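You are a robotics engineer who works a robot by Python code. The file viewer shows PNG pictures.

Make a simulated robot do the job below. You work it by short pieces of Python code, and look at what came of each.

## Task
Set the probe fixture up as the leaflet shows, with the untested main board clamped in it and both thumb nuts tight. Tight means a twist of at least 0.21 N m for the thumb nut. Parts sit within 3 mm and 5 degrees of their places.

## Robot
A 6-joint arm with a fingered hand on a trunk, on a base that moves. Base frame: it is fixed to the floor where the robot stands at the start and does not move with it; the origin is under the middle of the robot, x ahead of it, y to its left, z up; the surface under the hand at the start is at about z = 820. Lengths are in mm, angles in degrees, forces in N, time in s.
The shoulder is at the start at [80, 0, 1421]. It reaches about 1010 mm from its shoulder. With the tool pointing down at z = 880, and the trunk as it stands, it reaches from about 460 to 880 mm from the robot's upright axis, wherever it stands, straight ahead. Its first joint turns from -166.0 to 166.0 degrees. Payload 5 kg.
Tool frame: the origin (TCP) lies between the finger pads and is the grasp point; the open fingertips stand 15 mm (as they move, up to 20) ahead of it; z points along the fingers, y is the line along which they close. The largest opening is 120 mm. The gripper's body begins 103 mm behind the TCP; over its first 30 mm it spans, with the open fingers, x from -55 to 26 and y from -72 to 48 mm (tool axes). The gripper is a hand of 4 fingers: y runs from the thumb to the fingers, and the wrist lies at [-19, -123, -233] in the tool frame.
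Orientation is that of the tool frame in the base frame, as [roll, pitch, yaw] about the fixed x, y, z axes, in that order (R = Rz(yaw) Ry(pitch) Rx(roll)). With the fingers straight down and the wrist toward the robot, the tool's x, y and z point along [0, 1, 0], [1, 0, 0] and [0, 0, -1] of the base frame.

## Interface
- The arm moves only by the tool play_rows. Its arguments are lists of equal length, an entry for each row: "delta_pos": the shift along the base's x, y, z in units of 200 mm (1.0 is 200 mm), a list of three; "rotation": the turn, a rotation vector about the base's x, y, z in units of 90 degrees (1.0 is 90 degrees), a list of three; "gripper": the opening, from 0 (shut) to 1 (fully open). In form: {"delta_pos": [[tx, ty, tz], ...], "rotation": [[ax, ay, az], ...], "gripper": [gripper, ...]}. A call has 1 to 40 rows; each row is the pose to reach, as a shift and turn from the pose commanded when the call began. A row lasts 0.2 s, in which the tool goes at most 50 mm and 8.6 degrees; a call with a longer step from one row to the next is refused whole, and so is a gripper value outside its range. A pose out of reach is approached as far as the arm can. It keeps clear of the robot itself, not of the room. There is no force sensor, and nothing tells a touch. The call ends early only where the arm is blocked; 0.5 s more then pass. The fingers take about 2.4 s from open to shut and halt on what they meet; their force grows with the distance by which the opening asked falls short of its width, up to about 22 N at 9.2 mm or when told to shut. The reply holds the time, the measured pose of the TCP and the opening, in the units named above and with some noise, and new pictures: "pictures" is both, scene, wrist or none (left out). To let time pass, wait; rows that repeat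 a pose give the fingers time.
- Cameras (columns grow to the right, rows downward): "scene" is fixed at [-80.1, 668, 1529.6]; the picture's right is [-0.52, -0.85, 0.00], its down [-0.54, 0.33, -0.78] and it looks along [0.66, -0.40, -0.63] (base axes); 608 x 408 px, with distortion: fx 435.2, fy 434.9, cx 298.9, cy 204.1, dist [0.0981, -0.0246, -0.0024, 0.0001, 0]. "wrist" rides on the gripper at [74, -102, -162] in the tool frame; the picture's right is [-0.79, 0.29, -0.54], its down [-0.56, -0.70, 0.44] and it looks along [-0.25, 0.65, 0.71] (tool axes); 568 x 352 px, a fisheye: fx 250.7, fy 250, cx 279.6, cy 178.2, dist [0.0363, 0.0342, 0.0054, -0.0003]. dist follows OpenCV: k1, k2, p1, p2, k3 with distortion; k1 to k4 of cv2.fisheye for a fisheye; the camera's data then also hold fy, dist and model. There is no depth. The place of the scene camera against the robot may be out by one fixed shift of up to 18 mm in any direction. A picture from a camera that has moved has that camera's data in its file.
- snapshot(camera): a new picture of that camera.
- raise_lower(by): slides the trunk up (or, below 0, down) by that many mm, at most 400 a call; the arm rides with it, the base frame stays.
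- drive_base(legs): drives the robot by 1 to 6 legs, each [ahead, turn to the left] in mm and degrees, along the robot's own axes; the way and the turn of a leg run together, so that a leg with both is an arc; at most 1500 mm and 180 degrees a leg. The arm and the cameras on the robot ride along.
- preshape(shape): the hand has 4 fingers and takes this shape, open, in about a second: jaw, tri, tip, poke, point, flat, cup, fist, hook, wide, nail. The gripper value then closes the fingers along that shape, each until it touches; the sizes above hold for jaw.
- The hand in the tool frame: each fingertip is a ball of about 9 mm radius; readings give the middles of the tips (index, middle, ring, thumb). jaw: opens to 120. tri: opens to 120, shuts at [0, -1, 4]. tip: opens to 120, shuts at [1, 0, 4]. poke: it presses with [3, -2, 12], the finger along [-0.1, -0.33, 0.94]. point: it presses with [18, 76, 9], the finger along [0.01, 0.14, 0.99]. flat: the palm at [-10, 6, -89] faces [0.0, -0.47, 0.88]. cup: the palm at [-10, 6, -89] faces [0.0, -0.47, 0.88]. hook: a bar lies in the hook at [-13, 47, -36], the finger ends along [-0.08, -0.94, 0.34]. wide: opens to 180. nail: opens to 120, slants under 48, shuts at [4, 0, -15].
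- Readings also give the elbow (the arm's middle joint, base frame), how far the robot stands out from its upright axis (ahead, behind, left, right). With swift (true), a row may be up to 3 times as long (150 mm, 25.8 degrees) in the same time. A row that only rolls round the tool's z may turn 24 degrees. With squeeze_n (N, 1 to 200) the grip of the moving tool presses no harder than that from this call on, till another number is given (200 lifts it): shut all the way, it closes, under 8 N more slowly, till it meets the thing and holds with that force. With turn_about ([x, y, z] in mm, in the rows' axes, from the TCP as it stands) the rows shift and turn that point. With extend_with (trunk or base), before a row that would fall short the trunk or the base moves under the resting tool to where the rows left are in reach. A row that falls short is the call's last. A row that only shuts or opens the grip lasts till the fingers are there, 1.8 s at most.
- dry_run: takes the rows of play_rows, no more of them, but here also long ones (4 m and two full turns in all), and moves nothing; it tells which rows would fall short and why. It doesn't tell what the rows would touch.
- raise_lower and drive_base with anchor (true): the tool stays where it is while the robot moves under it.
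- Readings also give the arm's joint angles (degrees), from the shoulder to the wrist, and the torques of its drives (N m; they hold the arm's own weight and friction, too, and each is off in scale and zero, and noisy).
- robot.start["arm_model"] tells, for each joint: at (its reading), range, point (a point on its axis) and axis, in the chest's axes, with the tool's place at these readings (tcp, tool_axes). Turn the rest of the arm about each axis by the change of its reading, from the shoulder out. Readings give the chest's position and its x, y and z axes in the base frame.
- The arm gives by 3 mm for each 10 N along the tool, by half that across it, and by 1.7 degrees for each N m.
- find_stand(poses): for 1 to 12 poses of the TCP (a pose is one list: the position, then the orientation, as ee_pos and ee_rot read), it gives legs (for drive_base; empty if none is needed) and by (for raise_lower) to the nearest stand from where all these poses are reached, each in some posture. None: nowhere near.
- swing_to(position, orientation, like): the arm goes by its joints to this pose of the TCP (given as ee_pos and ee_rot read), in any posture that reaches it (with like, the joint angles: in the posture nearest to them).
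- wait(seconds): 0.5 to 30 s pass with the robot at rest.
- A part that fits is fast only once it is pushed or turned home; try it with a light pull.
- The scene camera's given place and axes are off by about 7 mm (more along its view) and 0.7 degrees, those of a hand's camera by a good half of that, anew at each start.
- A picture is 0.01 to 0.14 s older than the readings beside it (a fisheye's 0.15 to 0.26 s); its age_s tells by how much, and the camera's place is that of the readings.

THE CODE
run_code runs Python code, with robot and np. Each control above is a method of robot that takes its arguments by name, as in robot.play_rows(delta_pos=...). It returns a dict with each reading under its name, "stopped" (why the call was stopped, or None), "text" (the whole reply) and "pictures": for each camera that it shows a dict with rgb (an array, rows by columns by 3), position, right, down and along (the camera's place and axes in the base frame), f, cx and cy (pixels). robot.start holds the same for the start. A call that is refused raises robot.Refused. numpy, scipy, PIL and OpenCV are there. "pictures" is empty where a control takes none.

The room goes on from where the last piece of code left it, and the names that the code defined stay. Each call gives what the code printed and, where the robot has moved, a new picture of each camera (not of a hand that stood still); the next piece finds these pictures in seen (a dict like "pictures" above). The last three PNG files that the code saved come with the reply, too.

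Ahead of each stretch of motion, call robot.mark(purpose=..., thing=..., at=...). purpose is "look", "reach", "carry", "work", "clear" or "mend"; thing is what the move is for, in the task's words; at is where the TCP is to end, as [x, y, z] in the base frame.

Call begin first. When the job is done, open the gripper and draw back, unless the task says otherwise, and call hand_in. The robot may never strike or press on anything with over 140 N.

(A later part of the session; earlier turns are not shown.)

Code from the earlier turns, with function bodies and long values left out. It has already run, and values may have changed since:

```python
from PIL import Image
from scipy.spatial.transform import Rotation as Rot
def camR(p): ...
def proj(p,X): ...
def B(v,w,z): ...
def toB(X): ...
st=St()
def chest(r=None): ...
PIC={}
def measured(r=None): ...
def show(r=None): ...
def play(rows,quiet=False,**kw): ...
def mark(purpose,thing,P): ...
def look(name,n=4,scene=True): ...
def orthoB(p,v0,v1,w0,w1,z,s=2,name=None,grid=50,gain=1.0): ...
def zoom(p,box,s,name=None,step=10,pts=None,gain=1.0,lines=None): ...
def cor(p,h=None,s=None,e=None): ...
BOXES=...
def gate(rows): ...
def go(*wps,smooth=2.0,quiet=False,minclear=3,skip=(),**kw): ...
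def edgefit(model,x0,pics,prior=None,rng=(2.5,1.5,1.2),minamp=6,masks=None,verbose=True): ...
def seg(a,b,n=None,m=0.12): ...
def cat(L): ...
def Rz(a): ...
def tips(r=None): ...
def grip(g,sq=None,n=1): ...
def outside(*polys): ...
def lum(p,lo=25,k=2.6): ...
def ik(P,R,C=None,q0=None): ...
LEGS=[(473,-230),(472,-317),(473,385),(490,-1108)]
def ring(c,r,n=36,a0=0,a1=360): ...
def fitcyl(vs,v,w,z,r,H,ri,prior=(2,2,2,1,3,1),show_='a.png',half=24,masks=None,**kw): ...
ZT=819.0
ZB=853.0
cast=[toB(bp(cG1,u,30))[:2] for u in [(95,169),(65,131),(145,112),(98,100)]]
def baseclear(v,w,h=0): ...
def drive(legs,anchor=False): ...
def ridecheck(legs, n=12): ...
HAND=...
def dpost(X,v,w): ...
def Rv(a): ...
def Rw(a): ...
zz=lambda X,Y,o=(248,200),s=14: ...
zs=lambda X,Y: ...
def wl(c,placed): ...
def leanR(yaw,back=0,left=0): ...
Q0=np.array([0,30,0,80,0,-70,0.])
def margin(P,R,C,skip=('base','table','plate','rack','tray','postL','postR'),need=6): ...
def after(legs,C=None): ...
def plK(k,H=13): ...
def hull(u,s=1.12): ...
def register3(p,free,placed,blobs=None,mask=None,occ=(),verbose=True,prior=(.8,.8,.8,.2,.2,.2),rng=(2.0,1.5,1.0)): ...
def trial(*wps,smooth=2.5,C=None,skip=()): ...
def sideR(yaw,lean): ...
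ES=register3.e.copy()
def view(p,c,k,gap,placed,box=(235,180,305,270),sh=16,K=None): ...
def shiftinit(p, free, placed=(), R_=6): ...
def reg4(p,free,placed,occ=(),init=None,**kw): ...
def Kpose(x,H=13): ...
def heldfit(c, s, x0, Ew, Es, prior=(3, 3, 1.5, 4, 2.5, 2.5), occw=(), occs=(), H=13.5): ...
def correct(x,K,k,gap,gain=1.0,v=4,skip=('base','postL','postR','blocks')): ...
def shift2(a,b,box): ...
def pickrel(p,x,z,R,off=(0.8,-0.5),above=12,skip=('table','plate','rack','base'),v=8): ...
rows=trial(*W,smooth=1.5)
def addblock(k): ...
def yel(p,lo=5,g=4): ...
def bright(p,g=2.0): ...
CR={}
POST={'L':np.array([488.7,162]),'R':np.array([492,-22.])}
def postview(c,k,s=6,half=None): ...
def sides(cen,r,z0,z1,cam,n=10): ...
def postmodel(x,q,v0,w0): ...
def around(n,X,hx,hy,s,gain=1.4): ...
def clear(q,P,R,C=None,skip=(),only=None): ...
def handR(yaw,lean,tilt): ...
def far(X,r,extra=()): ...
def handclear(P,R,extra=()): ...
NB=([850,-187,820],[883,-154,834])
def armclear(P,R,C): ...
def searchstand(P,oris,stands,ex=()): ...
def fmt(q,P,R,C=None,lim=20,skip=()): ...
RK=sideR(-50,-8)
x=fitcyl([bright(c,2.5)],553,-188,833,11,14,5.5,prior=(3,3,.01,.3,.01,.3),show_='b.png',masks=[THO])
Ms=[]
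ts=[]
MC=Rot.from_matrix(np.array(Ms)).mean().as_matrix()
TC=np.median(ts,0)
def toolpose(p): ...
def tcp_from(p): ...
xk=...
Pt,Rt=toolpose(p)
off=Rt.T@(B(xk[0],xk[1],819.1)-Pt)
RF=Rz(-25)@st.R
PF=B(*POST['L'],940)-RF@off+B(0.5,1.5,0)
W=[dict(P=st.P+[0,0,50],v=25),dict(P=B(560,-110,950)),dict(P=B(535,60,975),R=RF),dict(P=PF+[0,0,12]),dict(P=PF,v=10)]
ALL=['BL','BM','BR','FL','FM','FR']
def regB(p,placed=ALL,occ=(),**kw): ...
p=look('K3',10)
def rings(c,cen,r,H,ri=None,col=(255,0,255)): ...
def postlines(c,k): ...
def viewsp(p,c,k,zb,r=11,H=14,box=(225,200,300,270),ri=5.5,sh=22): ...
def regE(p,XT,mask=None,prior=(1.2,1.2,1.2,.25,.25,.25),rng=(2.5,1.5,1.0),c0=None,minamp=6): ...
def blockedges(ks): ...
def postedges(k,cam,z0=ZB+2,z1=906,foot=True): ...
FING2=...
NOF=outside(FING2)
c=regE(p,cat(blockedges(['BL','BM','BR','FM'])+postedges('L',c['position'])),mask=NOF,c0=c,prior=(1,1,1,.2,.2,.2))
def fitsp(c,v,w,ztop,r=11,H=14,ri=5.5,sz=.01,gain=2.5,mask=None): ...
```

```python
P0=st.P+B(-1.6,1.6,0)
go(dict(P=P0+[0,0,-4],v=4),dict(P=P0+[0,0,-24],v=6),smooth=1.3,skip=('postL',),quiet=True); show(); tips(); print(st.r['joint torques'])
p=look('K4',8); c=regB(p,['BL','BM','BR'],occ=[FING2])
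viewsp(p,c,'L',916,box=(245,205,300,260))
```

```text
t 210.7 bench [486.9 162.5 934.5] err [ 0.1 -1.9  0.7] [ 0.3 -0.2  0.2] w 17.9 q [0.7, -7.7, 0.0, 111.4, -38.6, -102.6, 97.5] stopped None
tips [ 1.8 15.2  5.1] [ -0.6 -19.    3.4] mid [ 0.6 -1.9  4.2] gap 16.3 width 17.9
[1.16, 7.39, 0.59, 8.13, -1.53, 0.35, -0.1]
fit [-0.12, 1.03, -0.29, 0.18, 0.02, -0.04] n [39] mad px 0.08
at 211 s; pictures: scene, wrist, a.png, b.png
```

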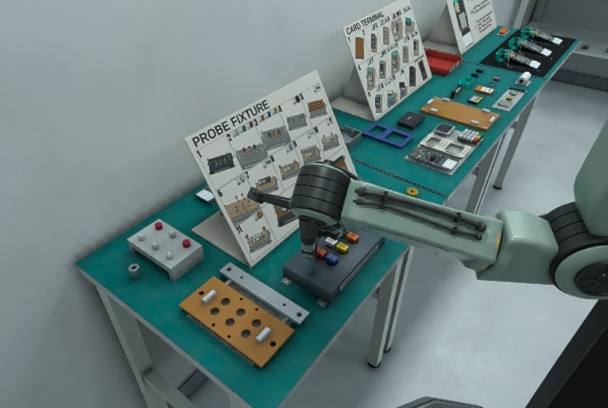

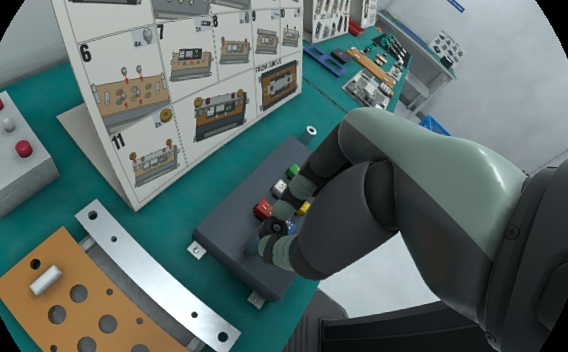

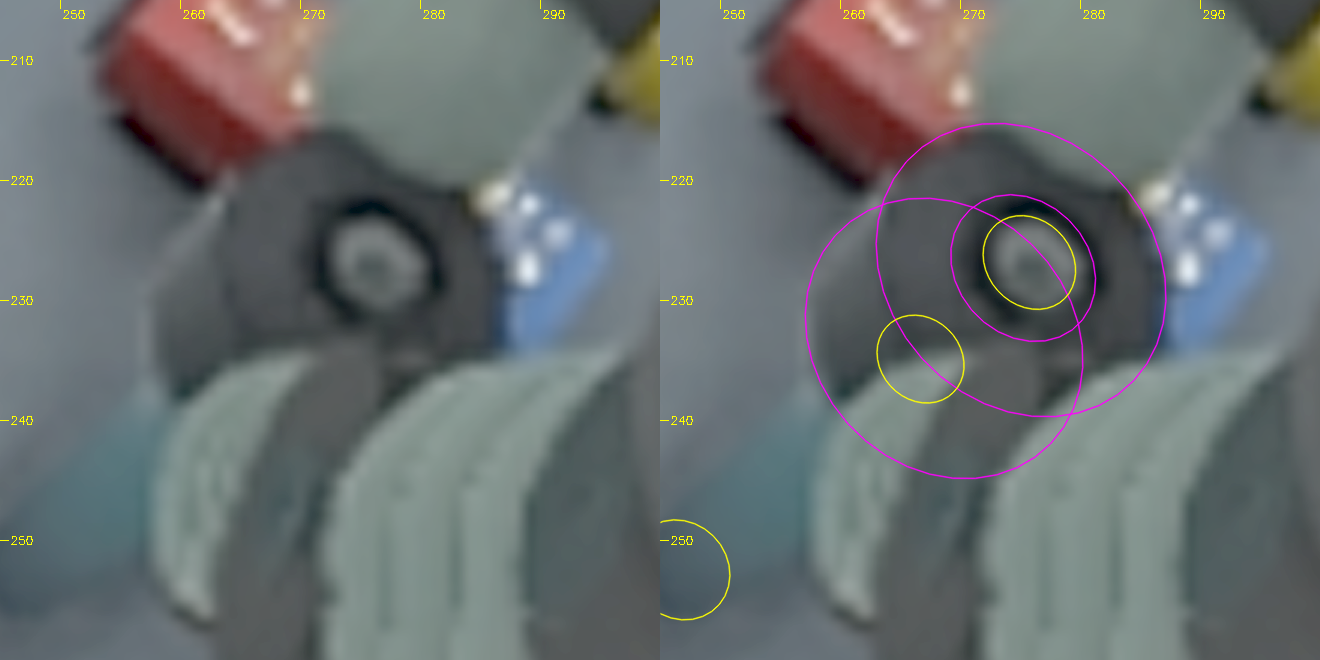

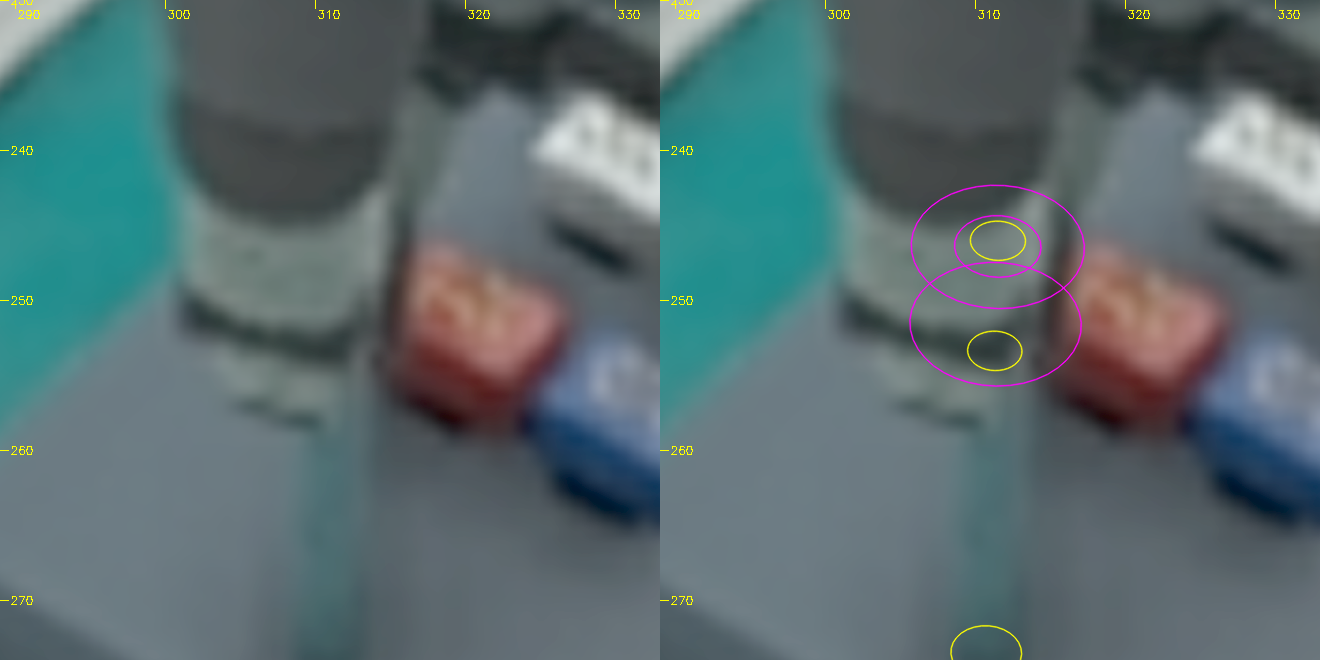

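```python
def slide(total,first=12,v=12,lim=2.8,skip=('postL','postR','base')):
    P0=st.P.copy(); e0=measured()[0][2]-st.P[2]
    go(dict(P=P0+[0,0,-first],v=5),smooth=1.0,skip=skip,quiet=True); e=measured()[0][2]-st.P[2]-e0
    if e>lim: show(); raise RuntimeError('held up %.1f'%e)
    go(dict(P=P0+[0,0,-total+6],v=v),dict(P=P0+[0,0,-total],v=5),smooth=1.3,skip=skip,quiet=True); show(); print(st.r['joint torques'])
slide(62)
p=look('K5',4); zoom(p,(235,185,315,270),9,'a.png',gain=1.8)
if measured()[0][2]-st.P[2]<3:
    mark('clear','black spacer',st.P+[0,0,85])
    play([(st.P.copy(),st.R.copy(),0.26)],quiet=True)
    go(dict(P=st.P+[0,0,86],v=25),smooth=1.5,skip=('postL','base'),quiet=True); show()
    p=look('K6',6); c=regB(p,['BL','BM','BR'],occ=[FING2]); viewsp(p,c,'L',ZB,box=(215,215,290,290))
```

```text
t 211.9 bench [487.8 162.1 925.4] err [ 0.9 -2.2  3.6] [ 0.2 -0.4  0.2] w 18.8 q [0.6, -7.9, 0.0, 109.9, -38.5, -101.2, 98.6] stopped None
Traceback (most recent call last):
  File "code152", line 6, in <module>
    slide(62)
    ~~~~~^^^^
  File "code152", line 4, in slide
    if e>lim: show(); raise RuntimeError('held up %.1f'%e)
                      ^^^^^^^^^^^^^^^^^^^^^^^^^^^^^^^^^^^^
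RuntimeError: held up 2.9
at 212 s; pictures: scene, wrist
```

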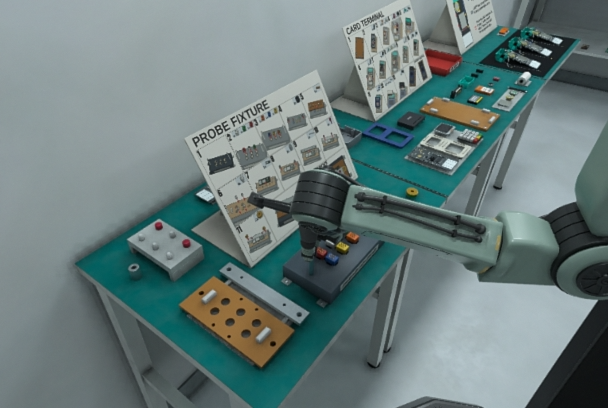

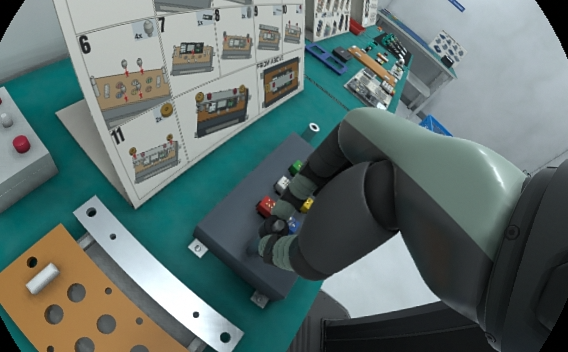

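```python
tips(); print(st.r['joint torques'])
p=look('K5',10); c=regB(p,['BL','BM','BR'],occ=[FING2])
viewsp(p,c,'L',908,box=(245,205,300,260))
Image.fromarray(np.hstack([zoom(lum(PIC[n],5,3.2),(245,205,300,260),12) for n in ('K4','K5')])).save('c.png')
```

```text
tips [ 1.8 15.2  5.1] [ -0.6 -19.    3.4] mid [ 0.6 -1.9  4.2] gap 16.3 width 18.8
[0.93, 4.32, 0.66, 5.58, -0.29, 0.09, -0.19]
fit [-0.23, -0.24, -0.15, 0.03, 0.07, -0.1] n [38] mad px 0.07
at 212 s; pictures: a.png, b.png, c.png
```

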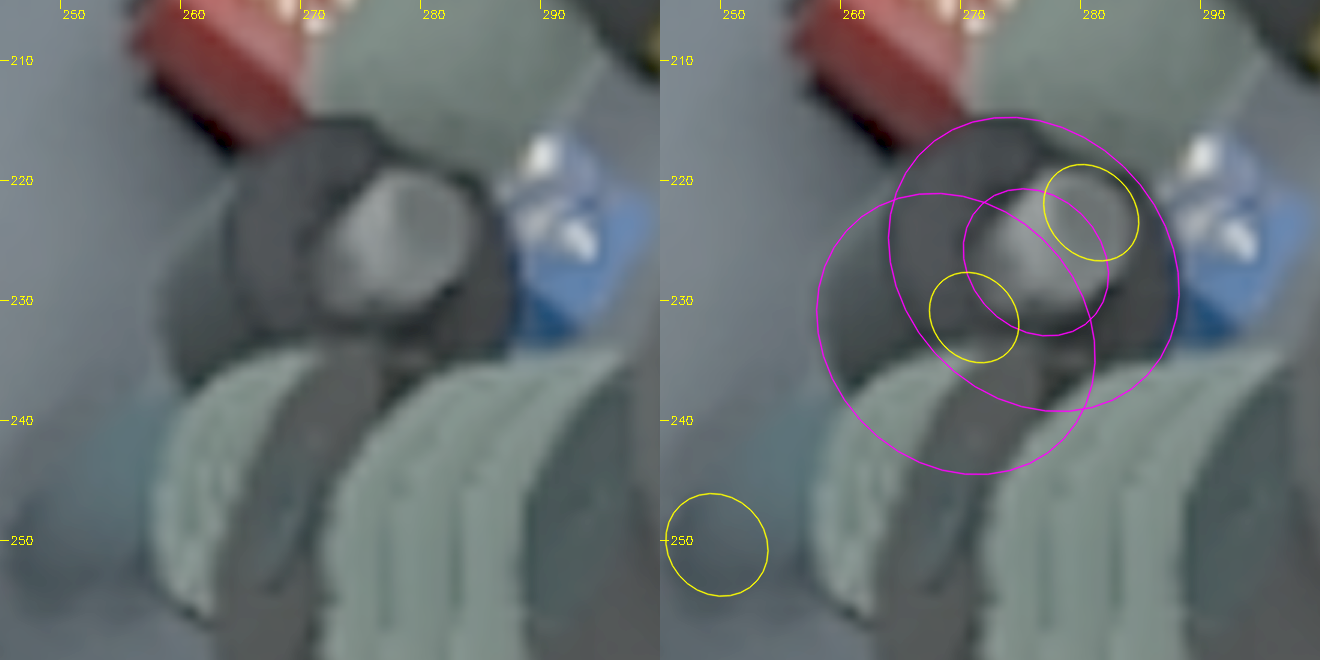

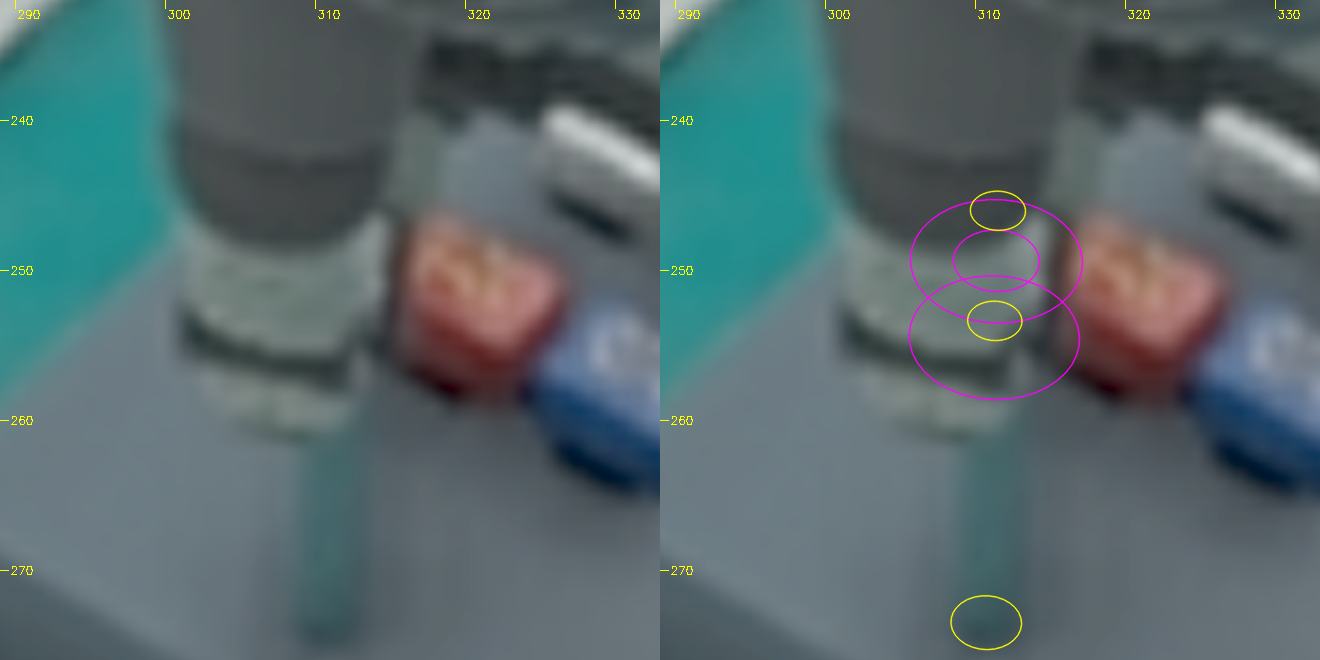

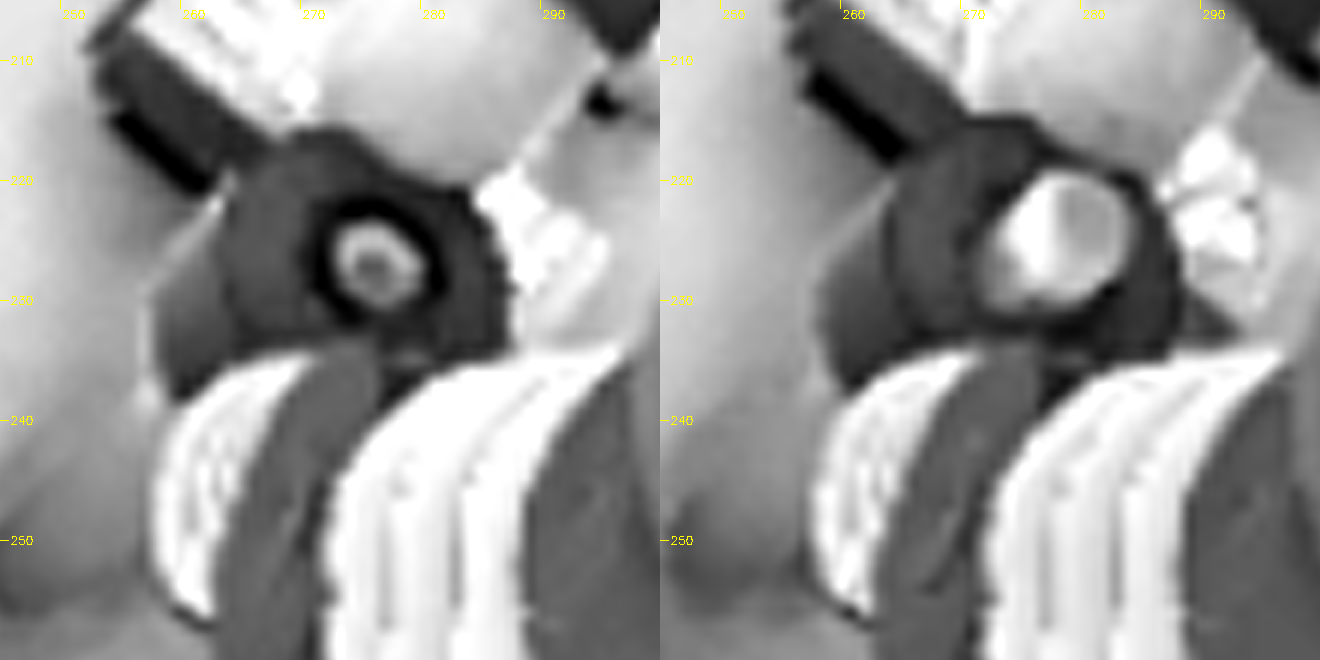

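```python
def wiggle(r=1.2,dz0=0,dz1=0,n=8,turns=1,a0=0):
    P0=st.P.copy(); rows=[]
    for i in range(n*turns):
        a=a0+2*np.pi*i/n; t=i/(n*turns-1); rows.append((P0+B(r*np.cos(a),r*np.sin(a),dz0+(dz1-dz0)*t),st.R.copy(),st.g))
    rows.append((P0+[0,0,dz1],st.R.copy(),st.g)); play(rows); print(st.r['joint torques'])
wiggle(1.3,1.2,0)
p=look('K6',8); c=regB(p,['BL','BM','BR'],occ=[FING2])
Image.fromarray(np.hstack([zoom(lum(PIC[n],5,3.2),(245,205,300,260),12) for n in ('K5','K6')])).save('c.png')
```

```text
t 213.9 bench [487.1 163.1 926.4] err [ 0.2 -1.2  4.6] [ 0.3 -0.3  0.2] w 19.0 q [0.7, -7.8, 0.0, 109.8, -38.4, -101.2, 98.6] stopped None
[0.99, 6.04, 0.6, 6.0, -0.65, 0.24, -0.15]
fit [-0.45, 0.17, -0.06, 0.03, 0.07, 0.02] n [39] mad px 0.04
at 214 s; pictures: scene, wrist, c.png
```

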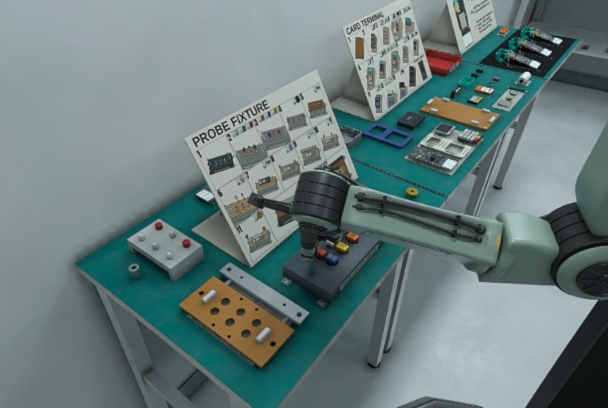

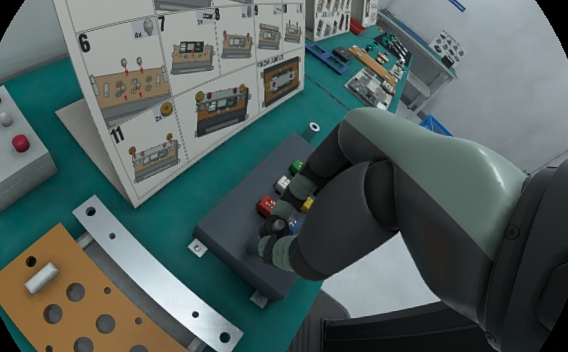

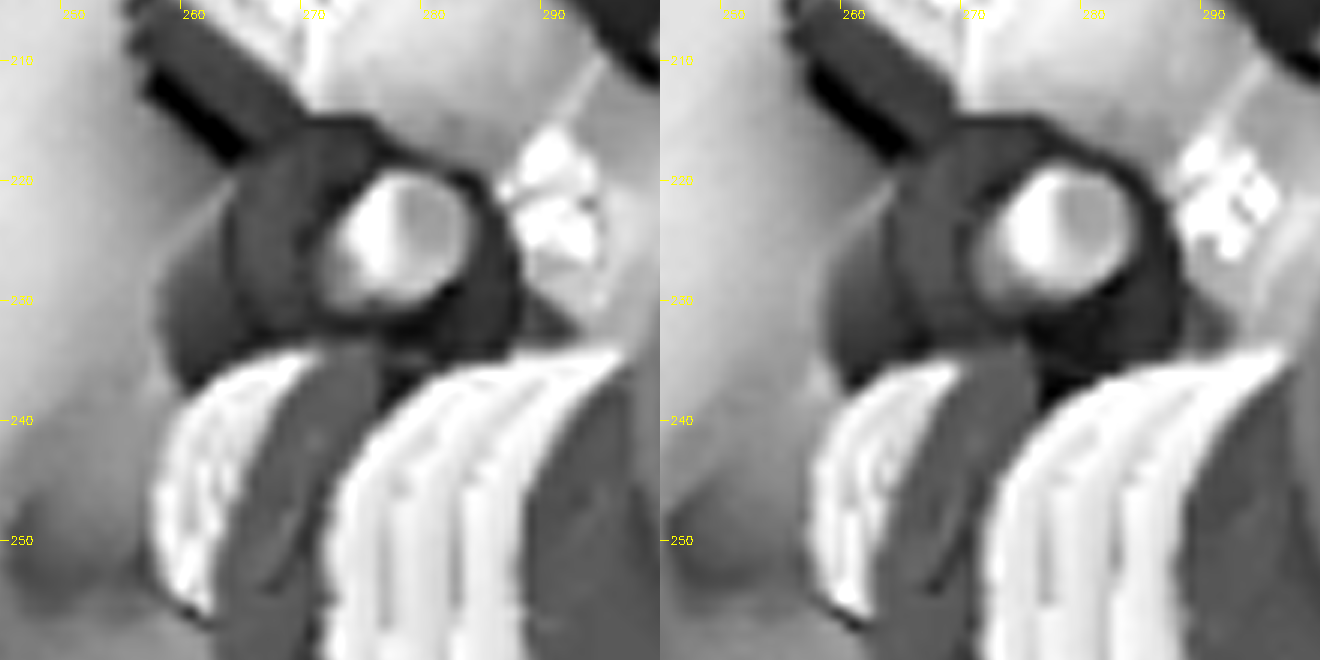

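```python
P0=st.P+B(-0.6,-1.15,0)
go(dict(P=st.P+[0,0,5.5],v=5),dict(P=P0+[0,0,5.5],n=1.5),dict(P=P0+[0,0,-1],v=3.5),smooth=1.0,skip=('postL',),quiet=True); show(); print(st.r['joint torques'])
p=look('K7',8); c=regB(p,['BL','BM','BR'],occ=[FING2])
Image.fromarray(np.hstack([zoom(lum(PIC[n],5,3.2),(245,205,300,260),12) for n in ('K6','K7')])).save('c.png')
```

```text
t 215.3 bench [485.7 161.4 920.4] err [-0.5 -1.7 -0.4] [ 0.3 -0.2  0.2] w 16.4 q [0.7, -8.1, 0.0, 109.6, -38.3, -100.8, 98.8] stopped None
[1.03, 7.67, 0.87, 8.76, -1.52, 0.25, -0.09]
fit [0.15, -0.37, -0.2, 0.06, 0.01, 0.04] n [44] mad px 0.05
at 215 s; pictures: scene, wrist, c.png
```

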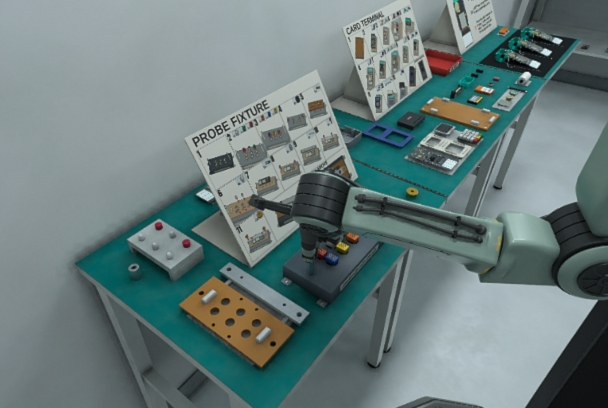

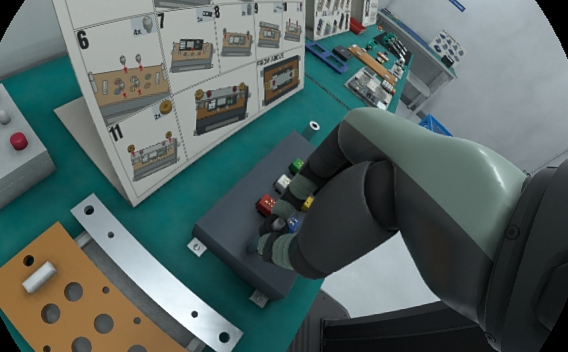

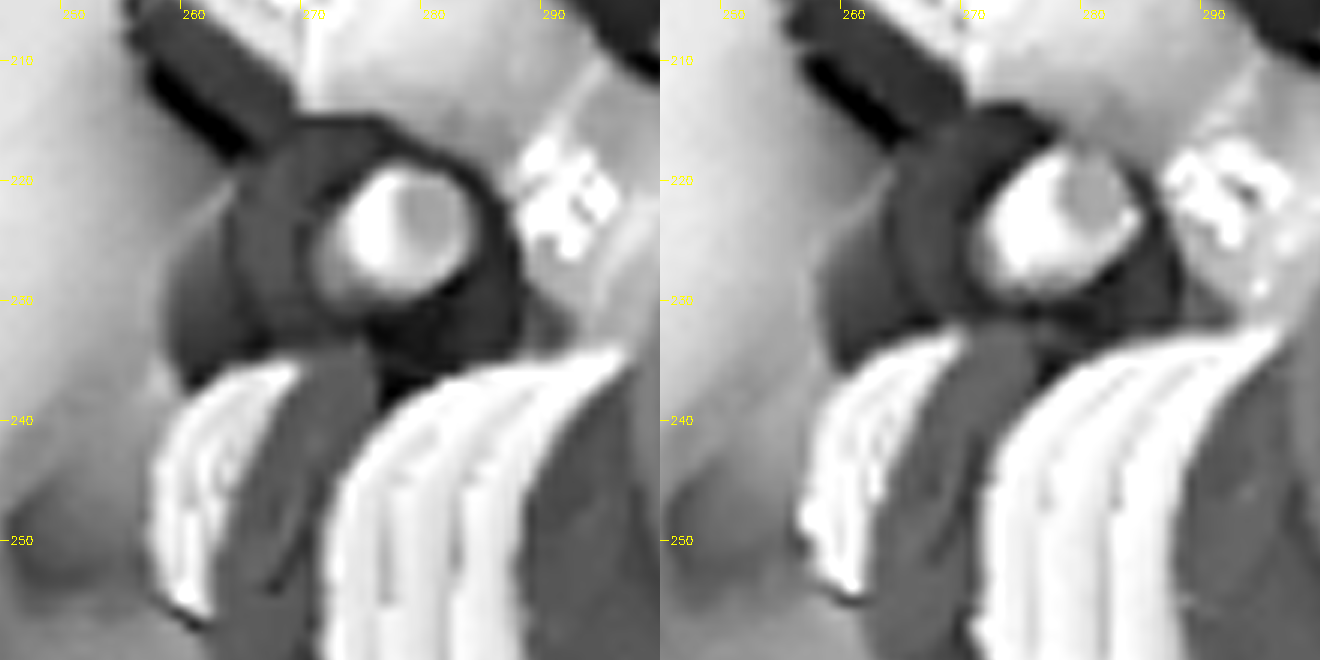

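```python
slide(48.5,first=10)
tips(); p=look('K8',4)
if measured()[0][2]-st.P[2]<3:
    mark('clear','black spacer',st.P+[0,0,85])
    play([(st.P.copy(),st.R.copy(),0.26)],quiet=True)
    go(dict(P=st.P+[0,0,86],v=25),smooth=1.5,skip=('postL','base'),quiet=True); show()
    p=look('K9',6); c=regB(p,['BL','BM','BR'],occ=[FING2]); viewsp(p,c,'L',ZB,box=(215,215,290,290))
```

```text
t 217.9 bench [487.4 161.  873.7] err [ 1.1 -2.1  1.4] [ 0.3 -0.1  0.1] w 17.0 q [0.8, -8.1, 0.0, 101.4, -37.7, -94.3, 103.8] stopped None
[1.1, 7.01, 0.64, 8.1, -1.55, 0.17, -0.04]
tips [ 2.7 16.1  5.6] [  0.9 -18.    2.9] mid [ 1.8 -0.9  4.2] gap 16.3 width 17.0
t 221.0 bench [485.6 162.4 959.1] err [-0.6 -0.8  0.8] [ 0.3 -0.2  0.2] w 33.3 q [0.6, -7.4, 0.0, 115.2, -39.3, -105.8, 94.8] stopped None
fit [-0.15, 0.36, -0.55, 0.56, 0.07, -0.08] n [40] mad px 0.05
at 221 s; pictures: scene, wrist, a.png, b.png
```

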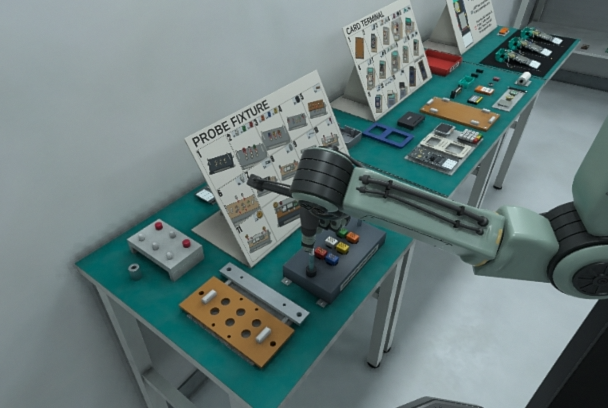

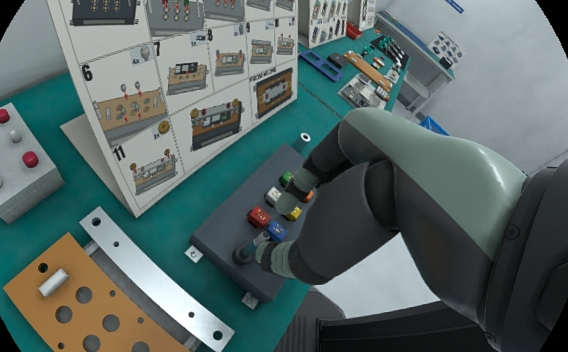

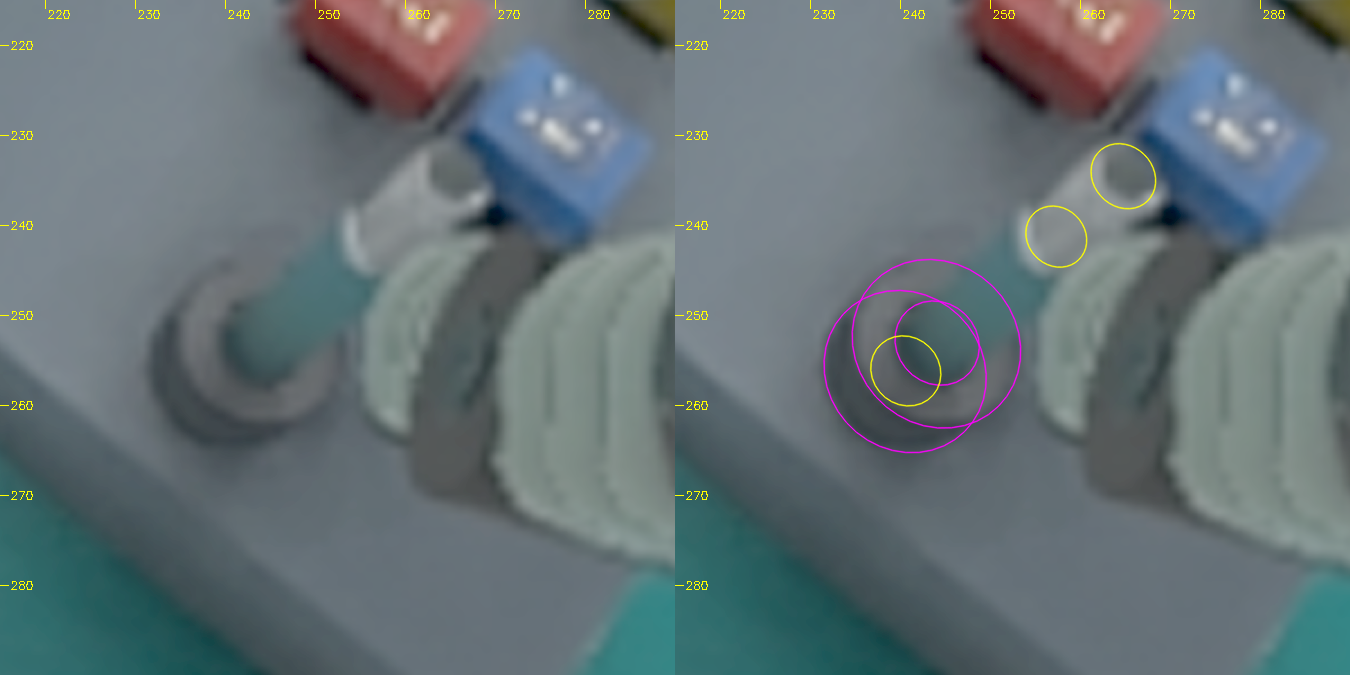

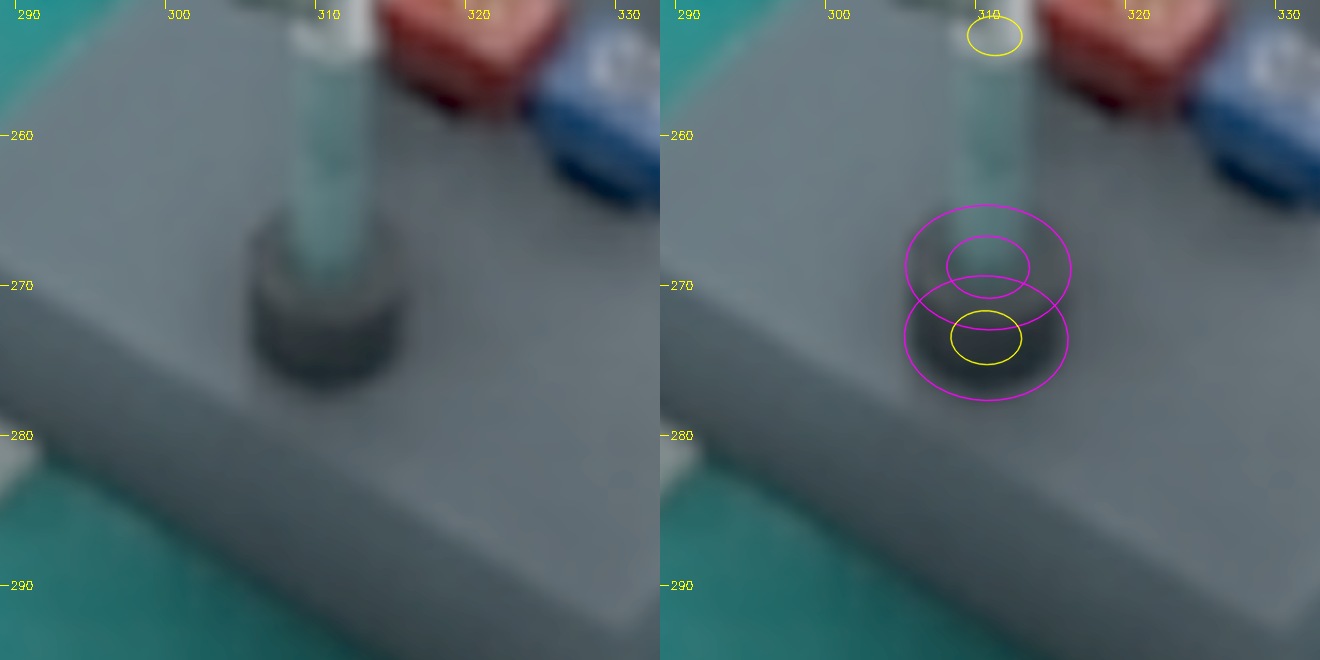

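```python
BOXES['spL']=([478,151,850],[500,173,867]); BOXES['nutB']=NB
print(st.r['stands out'],toB(chest()[:3,3]),st.r['robot x, y, heading'])
stands=[(v,w,h,z) for v,w in [(220,-580),(240,-600),(260,-620),(240,-650),(270,-660),(200,-620)] for h in (-75,-60,-45,-30,-15,0,15) for z in (1150,1200,1250,1300,1350,1400,1450)]
oris=[(y,l,0) for y in (95,105,115,125) for l in (12,17,22)]
res=searchstand(B(880,-86,837),oris,stands,[NB])
seen_=set()
for r in res:
    if r[1][:3] not in seen_ and r[0]>14: seen_.add(r[1][:3]); print(r,baseclear(*r[1][:2]).min())
```

```text
[516.0, 296.0, 338.0, 338.0] [  50.9   69.6 1528.9] [25.5, 84.9, 49.7]
(25.9, (270, -660, 15, 1300), (115, 22, 0)) 66.0
(25.9, (270, -660, 0, 1300), (115, 22, 0)) 66.0
(25.9, (270, -660, -15, 1300), (115, 22, 0)) 66.0
(25.9, (270, -660, -30, 1300), (115, 22, 0)) 66.0
(25.9, (270, -660, -45, 1200), (115, 22, 0)) 66.0
(25.9, (260, -620, 15, 1250), (115, 22, 0)) 37.0
(25.9, (260, -620, 0, 1300), (115, 22, 0)) 37.0
(25.9, (260, -620, -15, 1300), (115, 22, 0)) 37.0
(25.9, (260, -620, -30, 1250), (115, 22, 0)) 37.0
(25.9, (260, -620, -45, 1250), (115, 22, 0)) 37.0
(25.9, (260, -620, -60, 1200), (115, 22, 0)) 37.0
(25.9, (240, -600, 0, 1250), (115, 22, 0)) 33.0
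(25.9, (240, -600, -15, 1250), (115, 22, 0)) 33.0
(25.9, (240, -600, -30, 1200), (115, 22, 0)) 33.0
(25.9, (240, -600, -45, 1200), (115, 22, 0)) 33.0
(25.9, (240, -600, -60, 1150), (115, 22, 0)) 33.0
(25.9, (240, -650, 15, 1250), (115, 22, 0)) 73.0
(25.9, (240, -650, 0, 1250), (115, 22, 0)) 73.0
(25.9, (240, -650, -15, 1250), (115, 22, 0)) 73.0
(25.9, (240, -650, -30, 1200), (115, 22, 0)) 73.0
(25.9, (220, -580, -15, 1200), (115, 22, 0)) 31.0
(25.9, (220, -580, -45, 1150), (115, 22, 0)) 31.0
(25.9, (200, -620, 0, 1150), (115, 22, 0)) 74.0
(25.9, (200, -620, -15, 1150), (115, 22, 0)) 74.0
(25.8, (220, -580, -30, 1200), (115, 22, 0)) 31.0
(25.3, (240, -600, 15, 1250), (115, 22, 0)) 33.0
(24.3, (200, -620, -30, 1150), (115, 22, 0)) 74.0
(23.6, (200, -620, 15, 1200), (115, 22, 0)) 74.0
(23.0, (220, -580, 0, 1250), (115, 22, 0)) 31.0
(22.5, (220, -580, -60, 1150), (115, 22, 0)) 31.0
(21.1, (220, -580, 15, 1250), (115, 22, 0)) 31.0
(15.4, (270, -660, -60, 1150), (105, 22, 0)) 66.0
(14.4, (240, -650, -45, 1150), (105, 22, 0)) 73.0
at 221 s; pictures: none, as the robot has not moved
```

```python
orthoB(CR['B7'],-400,900,-2200,-100,0,0.62,'a.png',100,1.3)
orthoB(cor(PIC['S2']),300,1000,-1400,-200,ZT,1.1,'b.png',100,1.3)
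orthoB(cor(PIC['S2']),-400,900,-2200,-100,0,0.62,'c.png',100,1.3)
```

```text
at 221 s; pictures: a.png, b.png, c.png
```

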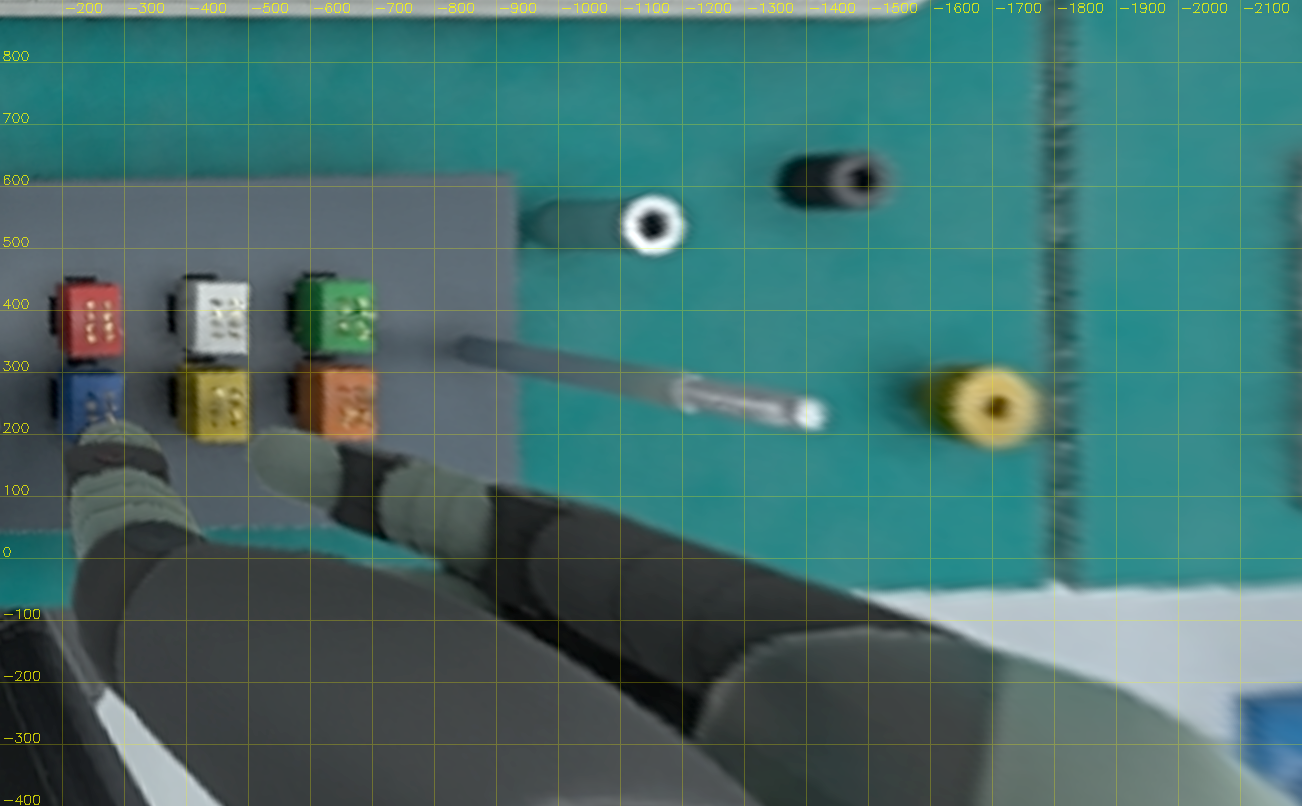

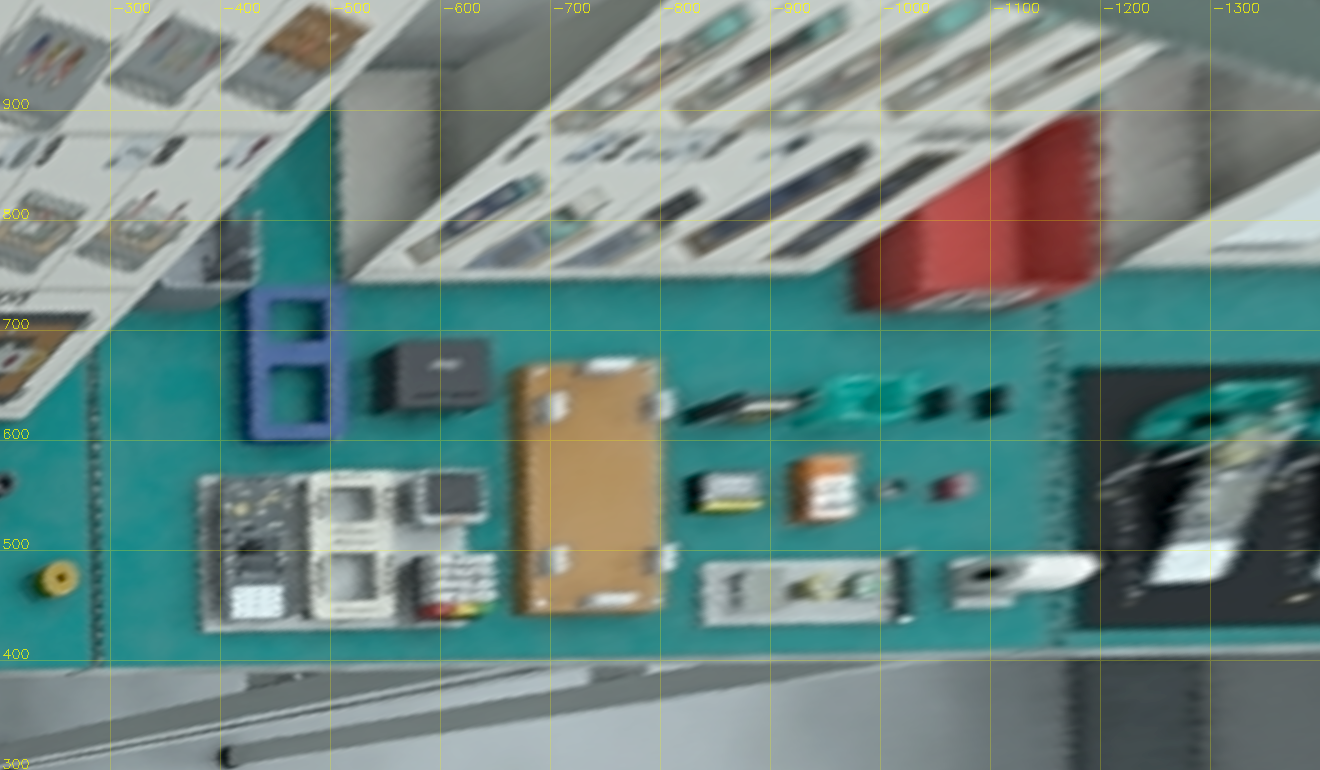

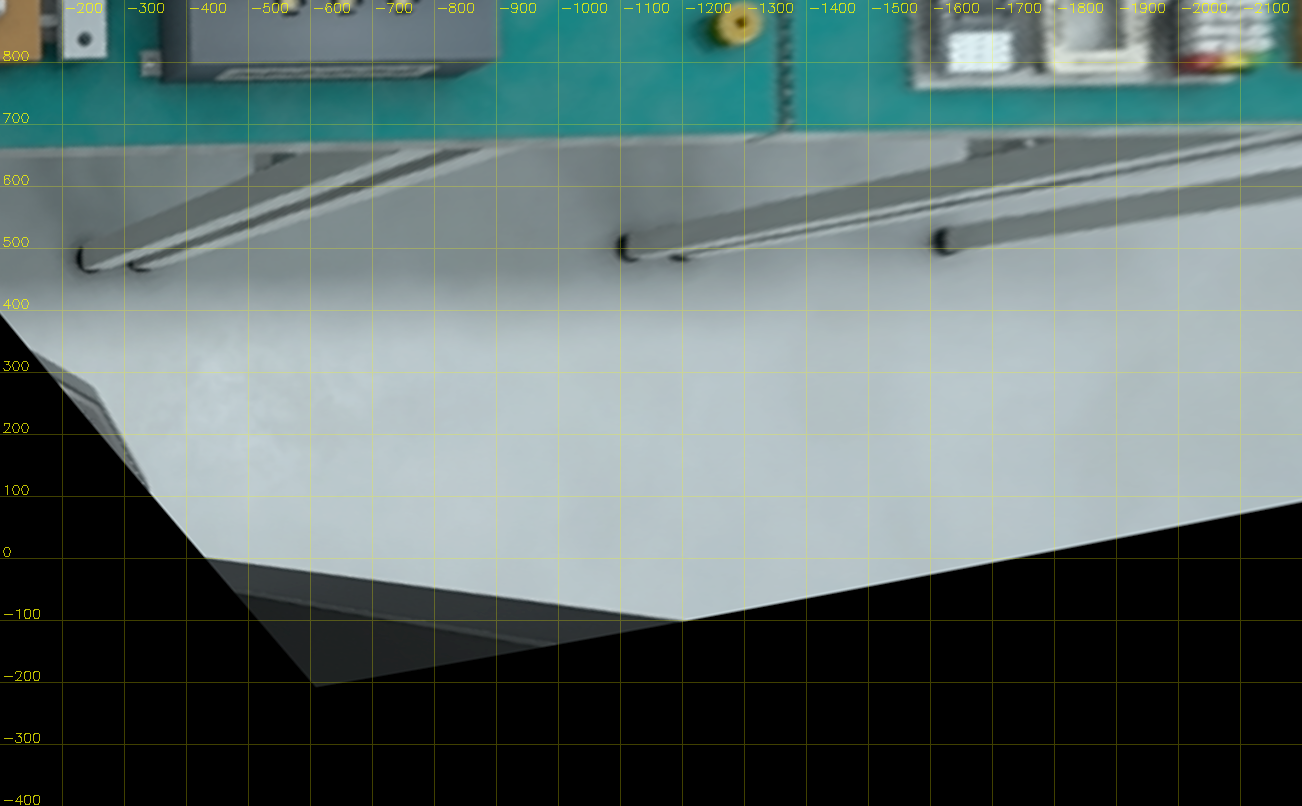

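```python
def baseclear(v,w,h=0):
    d=[np.hypot(max(abs(v-a)-25,0),max(abs(w-b)-25,0))-340 for a,b in LEGS]+[np.hypot(v-a,w-b)-340-30 for a,b in cast]; return np.round(d)
BOXES['neigh']=([420,-1120,820],[745,-365,875])
legs=[[0,-118],[490,0],[320,73]]
ridecheck(legs); Cs=after(legs); print(toB(Cs[:3,3]),np.degrees(np.arctan2(*toB(Cs[:3,0])[[1,0]])))
RK=sideR(115,22)
for zc in (1250,1280,1310):
  for dz in (0,28,60,100,150,200,250):
    C=Cs.copy(); C[2,3]=zc+dz; P=B(880,-86,837+dz); q,e=ik(P,RK,C,Q0); print(zc,dz,round(e),np.round(q).astype(int).tolist(),fmt(q,P,RK,C,30))
```

```text
ride: base [ 249.8 -655.3 1528.9] tcp [ 623.8 -897.   958.4] base clear 24.0 {'postR': (15.7, 20)}
[ 249.8 -655.2 1528.9] -15.335943362050097
1250 0 0 [-55, 57, 0, 39, 33, -69, -87] {'leaf': (28.8, 14), 'wall': (26.3, 18), 'table': (19.9, 22)}
1250 28 0 [-55, 57, 0, 39, 33, -69, -87] {'leaf': (23.1, 14), 'wall': (26.3, 18)}
1250 60 0 [-55, 57, 0, 39, 33, -69, -87] {'leaf': (29.3, 14), 'wall': (26.3, 18)}
1250 100 0 [-55, 57, 0, 39, 33, -69, -87] {'leaf': (24.8, 40), 'wall': (26.3, 18)}
1250 150 0 [-55, 57, 0, 39, 33, -69, -87] {'wall': (26.3, 18)}
1250 200 0 [-55, 57, 0, 39, 33, -69, -87] {'wall': (26.3, 18)}
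1250 250 0 [-55, 57, 0, 39, 33, -69, -87] {'wall': (26.3, 18)}
1280 0 0 [-55, 58, 0, 33, 34, -64, -91] {'leaf': (26.5, 14), 'wall': (26.3, 18), 'table': (19.9, 22)}
1280 28 0 [-55, 58, 0, 33, 34, -64, -91] {'leaf': (23.4, 14), 'wall': (26.3, 18)}
1280 60 0 [-55, 58, 0, 33, 34, -64, -91] {'wall': (26.3, 18)}
1280 100 0 [-55, 58, 0, 33, 34, -64, -91] {'leaf': (24.8, 40), 'wall': (26.3, 18)}
1280 150 0 [-55, 58, 0, 33, 34, -64, -91] {'wall': (26.3, 18)}
1280 200 0 [-55, 58, 0, 33, 34, -64, -91] {'wall': (26.3, 18)}
1280 250 0 [-55, 58, 0, 33, 34, -64, -91] {'wall': (26.3, 18)}
1310 0 0 [-55, 60, 0, 23, 37, -58, -96] {'leaf': (24.0, 14), 'wall': (26.3, 18), 'table': (19.9, 22)}
1310 28 0 [-55, 60, 0, 23, 37, -58, -96] {'leaf': (24.9, 14), 'wall': (26.3, 18)}
1310 60 0 [-55, 60, 0, 23, 37, -58, -96] {'wall': (26.3, 18)}
1310 100 0 [-55, 60, 0, 23, 37, -58, -96] {'leaf': (24.8, 40), 'wall': (26.3, 18)}
1310 150 0 [-55, 60, 0, 23, 37, -58, -96] {'wall': (26.3, 18)}
1310 200 0 [-55, 60, 0, 23, 37, -58, -96] {'wall': (26.3, 18)}
1310 250 0 [-55, 60, 0, 23, 37, -58, -96] {'wall': (26.3, 18)}
at 221 s; pictures: none, as the robot has not moved
```

```python
mark('reach','black spacer',B(880,-86,837))
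drive(legs)
```

```text
t 233.9 bench [ 609.6 -904.5  959.1] err [0. 0. 0.] [0. 0. 0.] w 33.3 q [0.6, -7.3, 0.0, 115.2, -39.2, -105.8, 94.8] stopped None
base [ 240.1 -658.5] -15.8 chest [ 240.9 -660.4 1529.3]
at 234 s; pictures: scene, wrist
```

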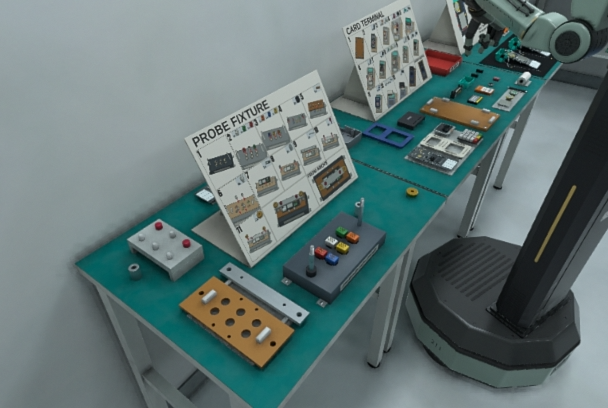

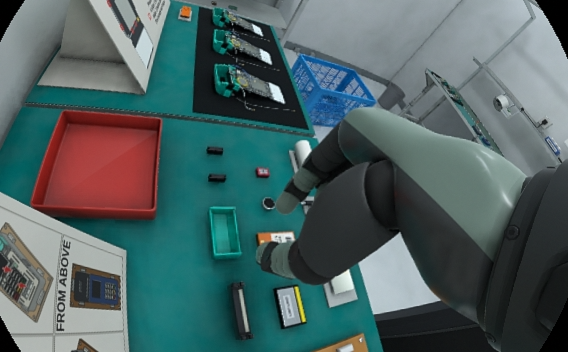

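```python
print(np.degrees(np.arctan2(*toB(st.R[:,1])[[1,0]])))
W=[dict(P=B(690,-800,1010),R=sideR(-70,-4)),dict(P=B(730,-600,1070),R=sideR(-5,0),g=0.3),dict(P=B(775,-340,1125),R=sideR(60,10)),dict(P=B(878,-90,1125),R=RK)]
rows=trial(*W); gate(rows)
```

```text
-120.35721093681359
rows 35 ik err 0 joint margin 9.4 max dq 13.4 q end [-55.3  59.2   0.   36.4  33.1 -68.5 -87.9] 
  near: {'wall': (28.4, 18, 34)}
  q2 min -9.9 q6 min -105.6 q4 min 36.4
Traceback (most recent call last):
  File "code161", line 3, in <module>
    rows=trial(*W); gate(rows)
                    ~~~~^^^^^^
  File "code13", line 44, in gate
    if not t.startswith('every row is in reach'): raise RuntimeError(t)
                                                  ^^^^^^^^^^^^^^^^^^^^^
RuntimeError: would fall short: row 27 (row 27: joint 5 at its end (1 is at the shoulder); short by 23.0 mm and 247.0 degrees; another posture of the arm reaches the last pose; with extend_with the robot looks for a place from which the rows are in reach)
fingertips at the last pose, as now bent (base frame): [[839.0, 234.0, 1120.0], [852.0, 204.0, 1181.0], [866.0, 214.0, 1199.0], [874.0, 198.0, 1122.0]]
at 234 s; pictures: scene, wrist
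```

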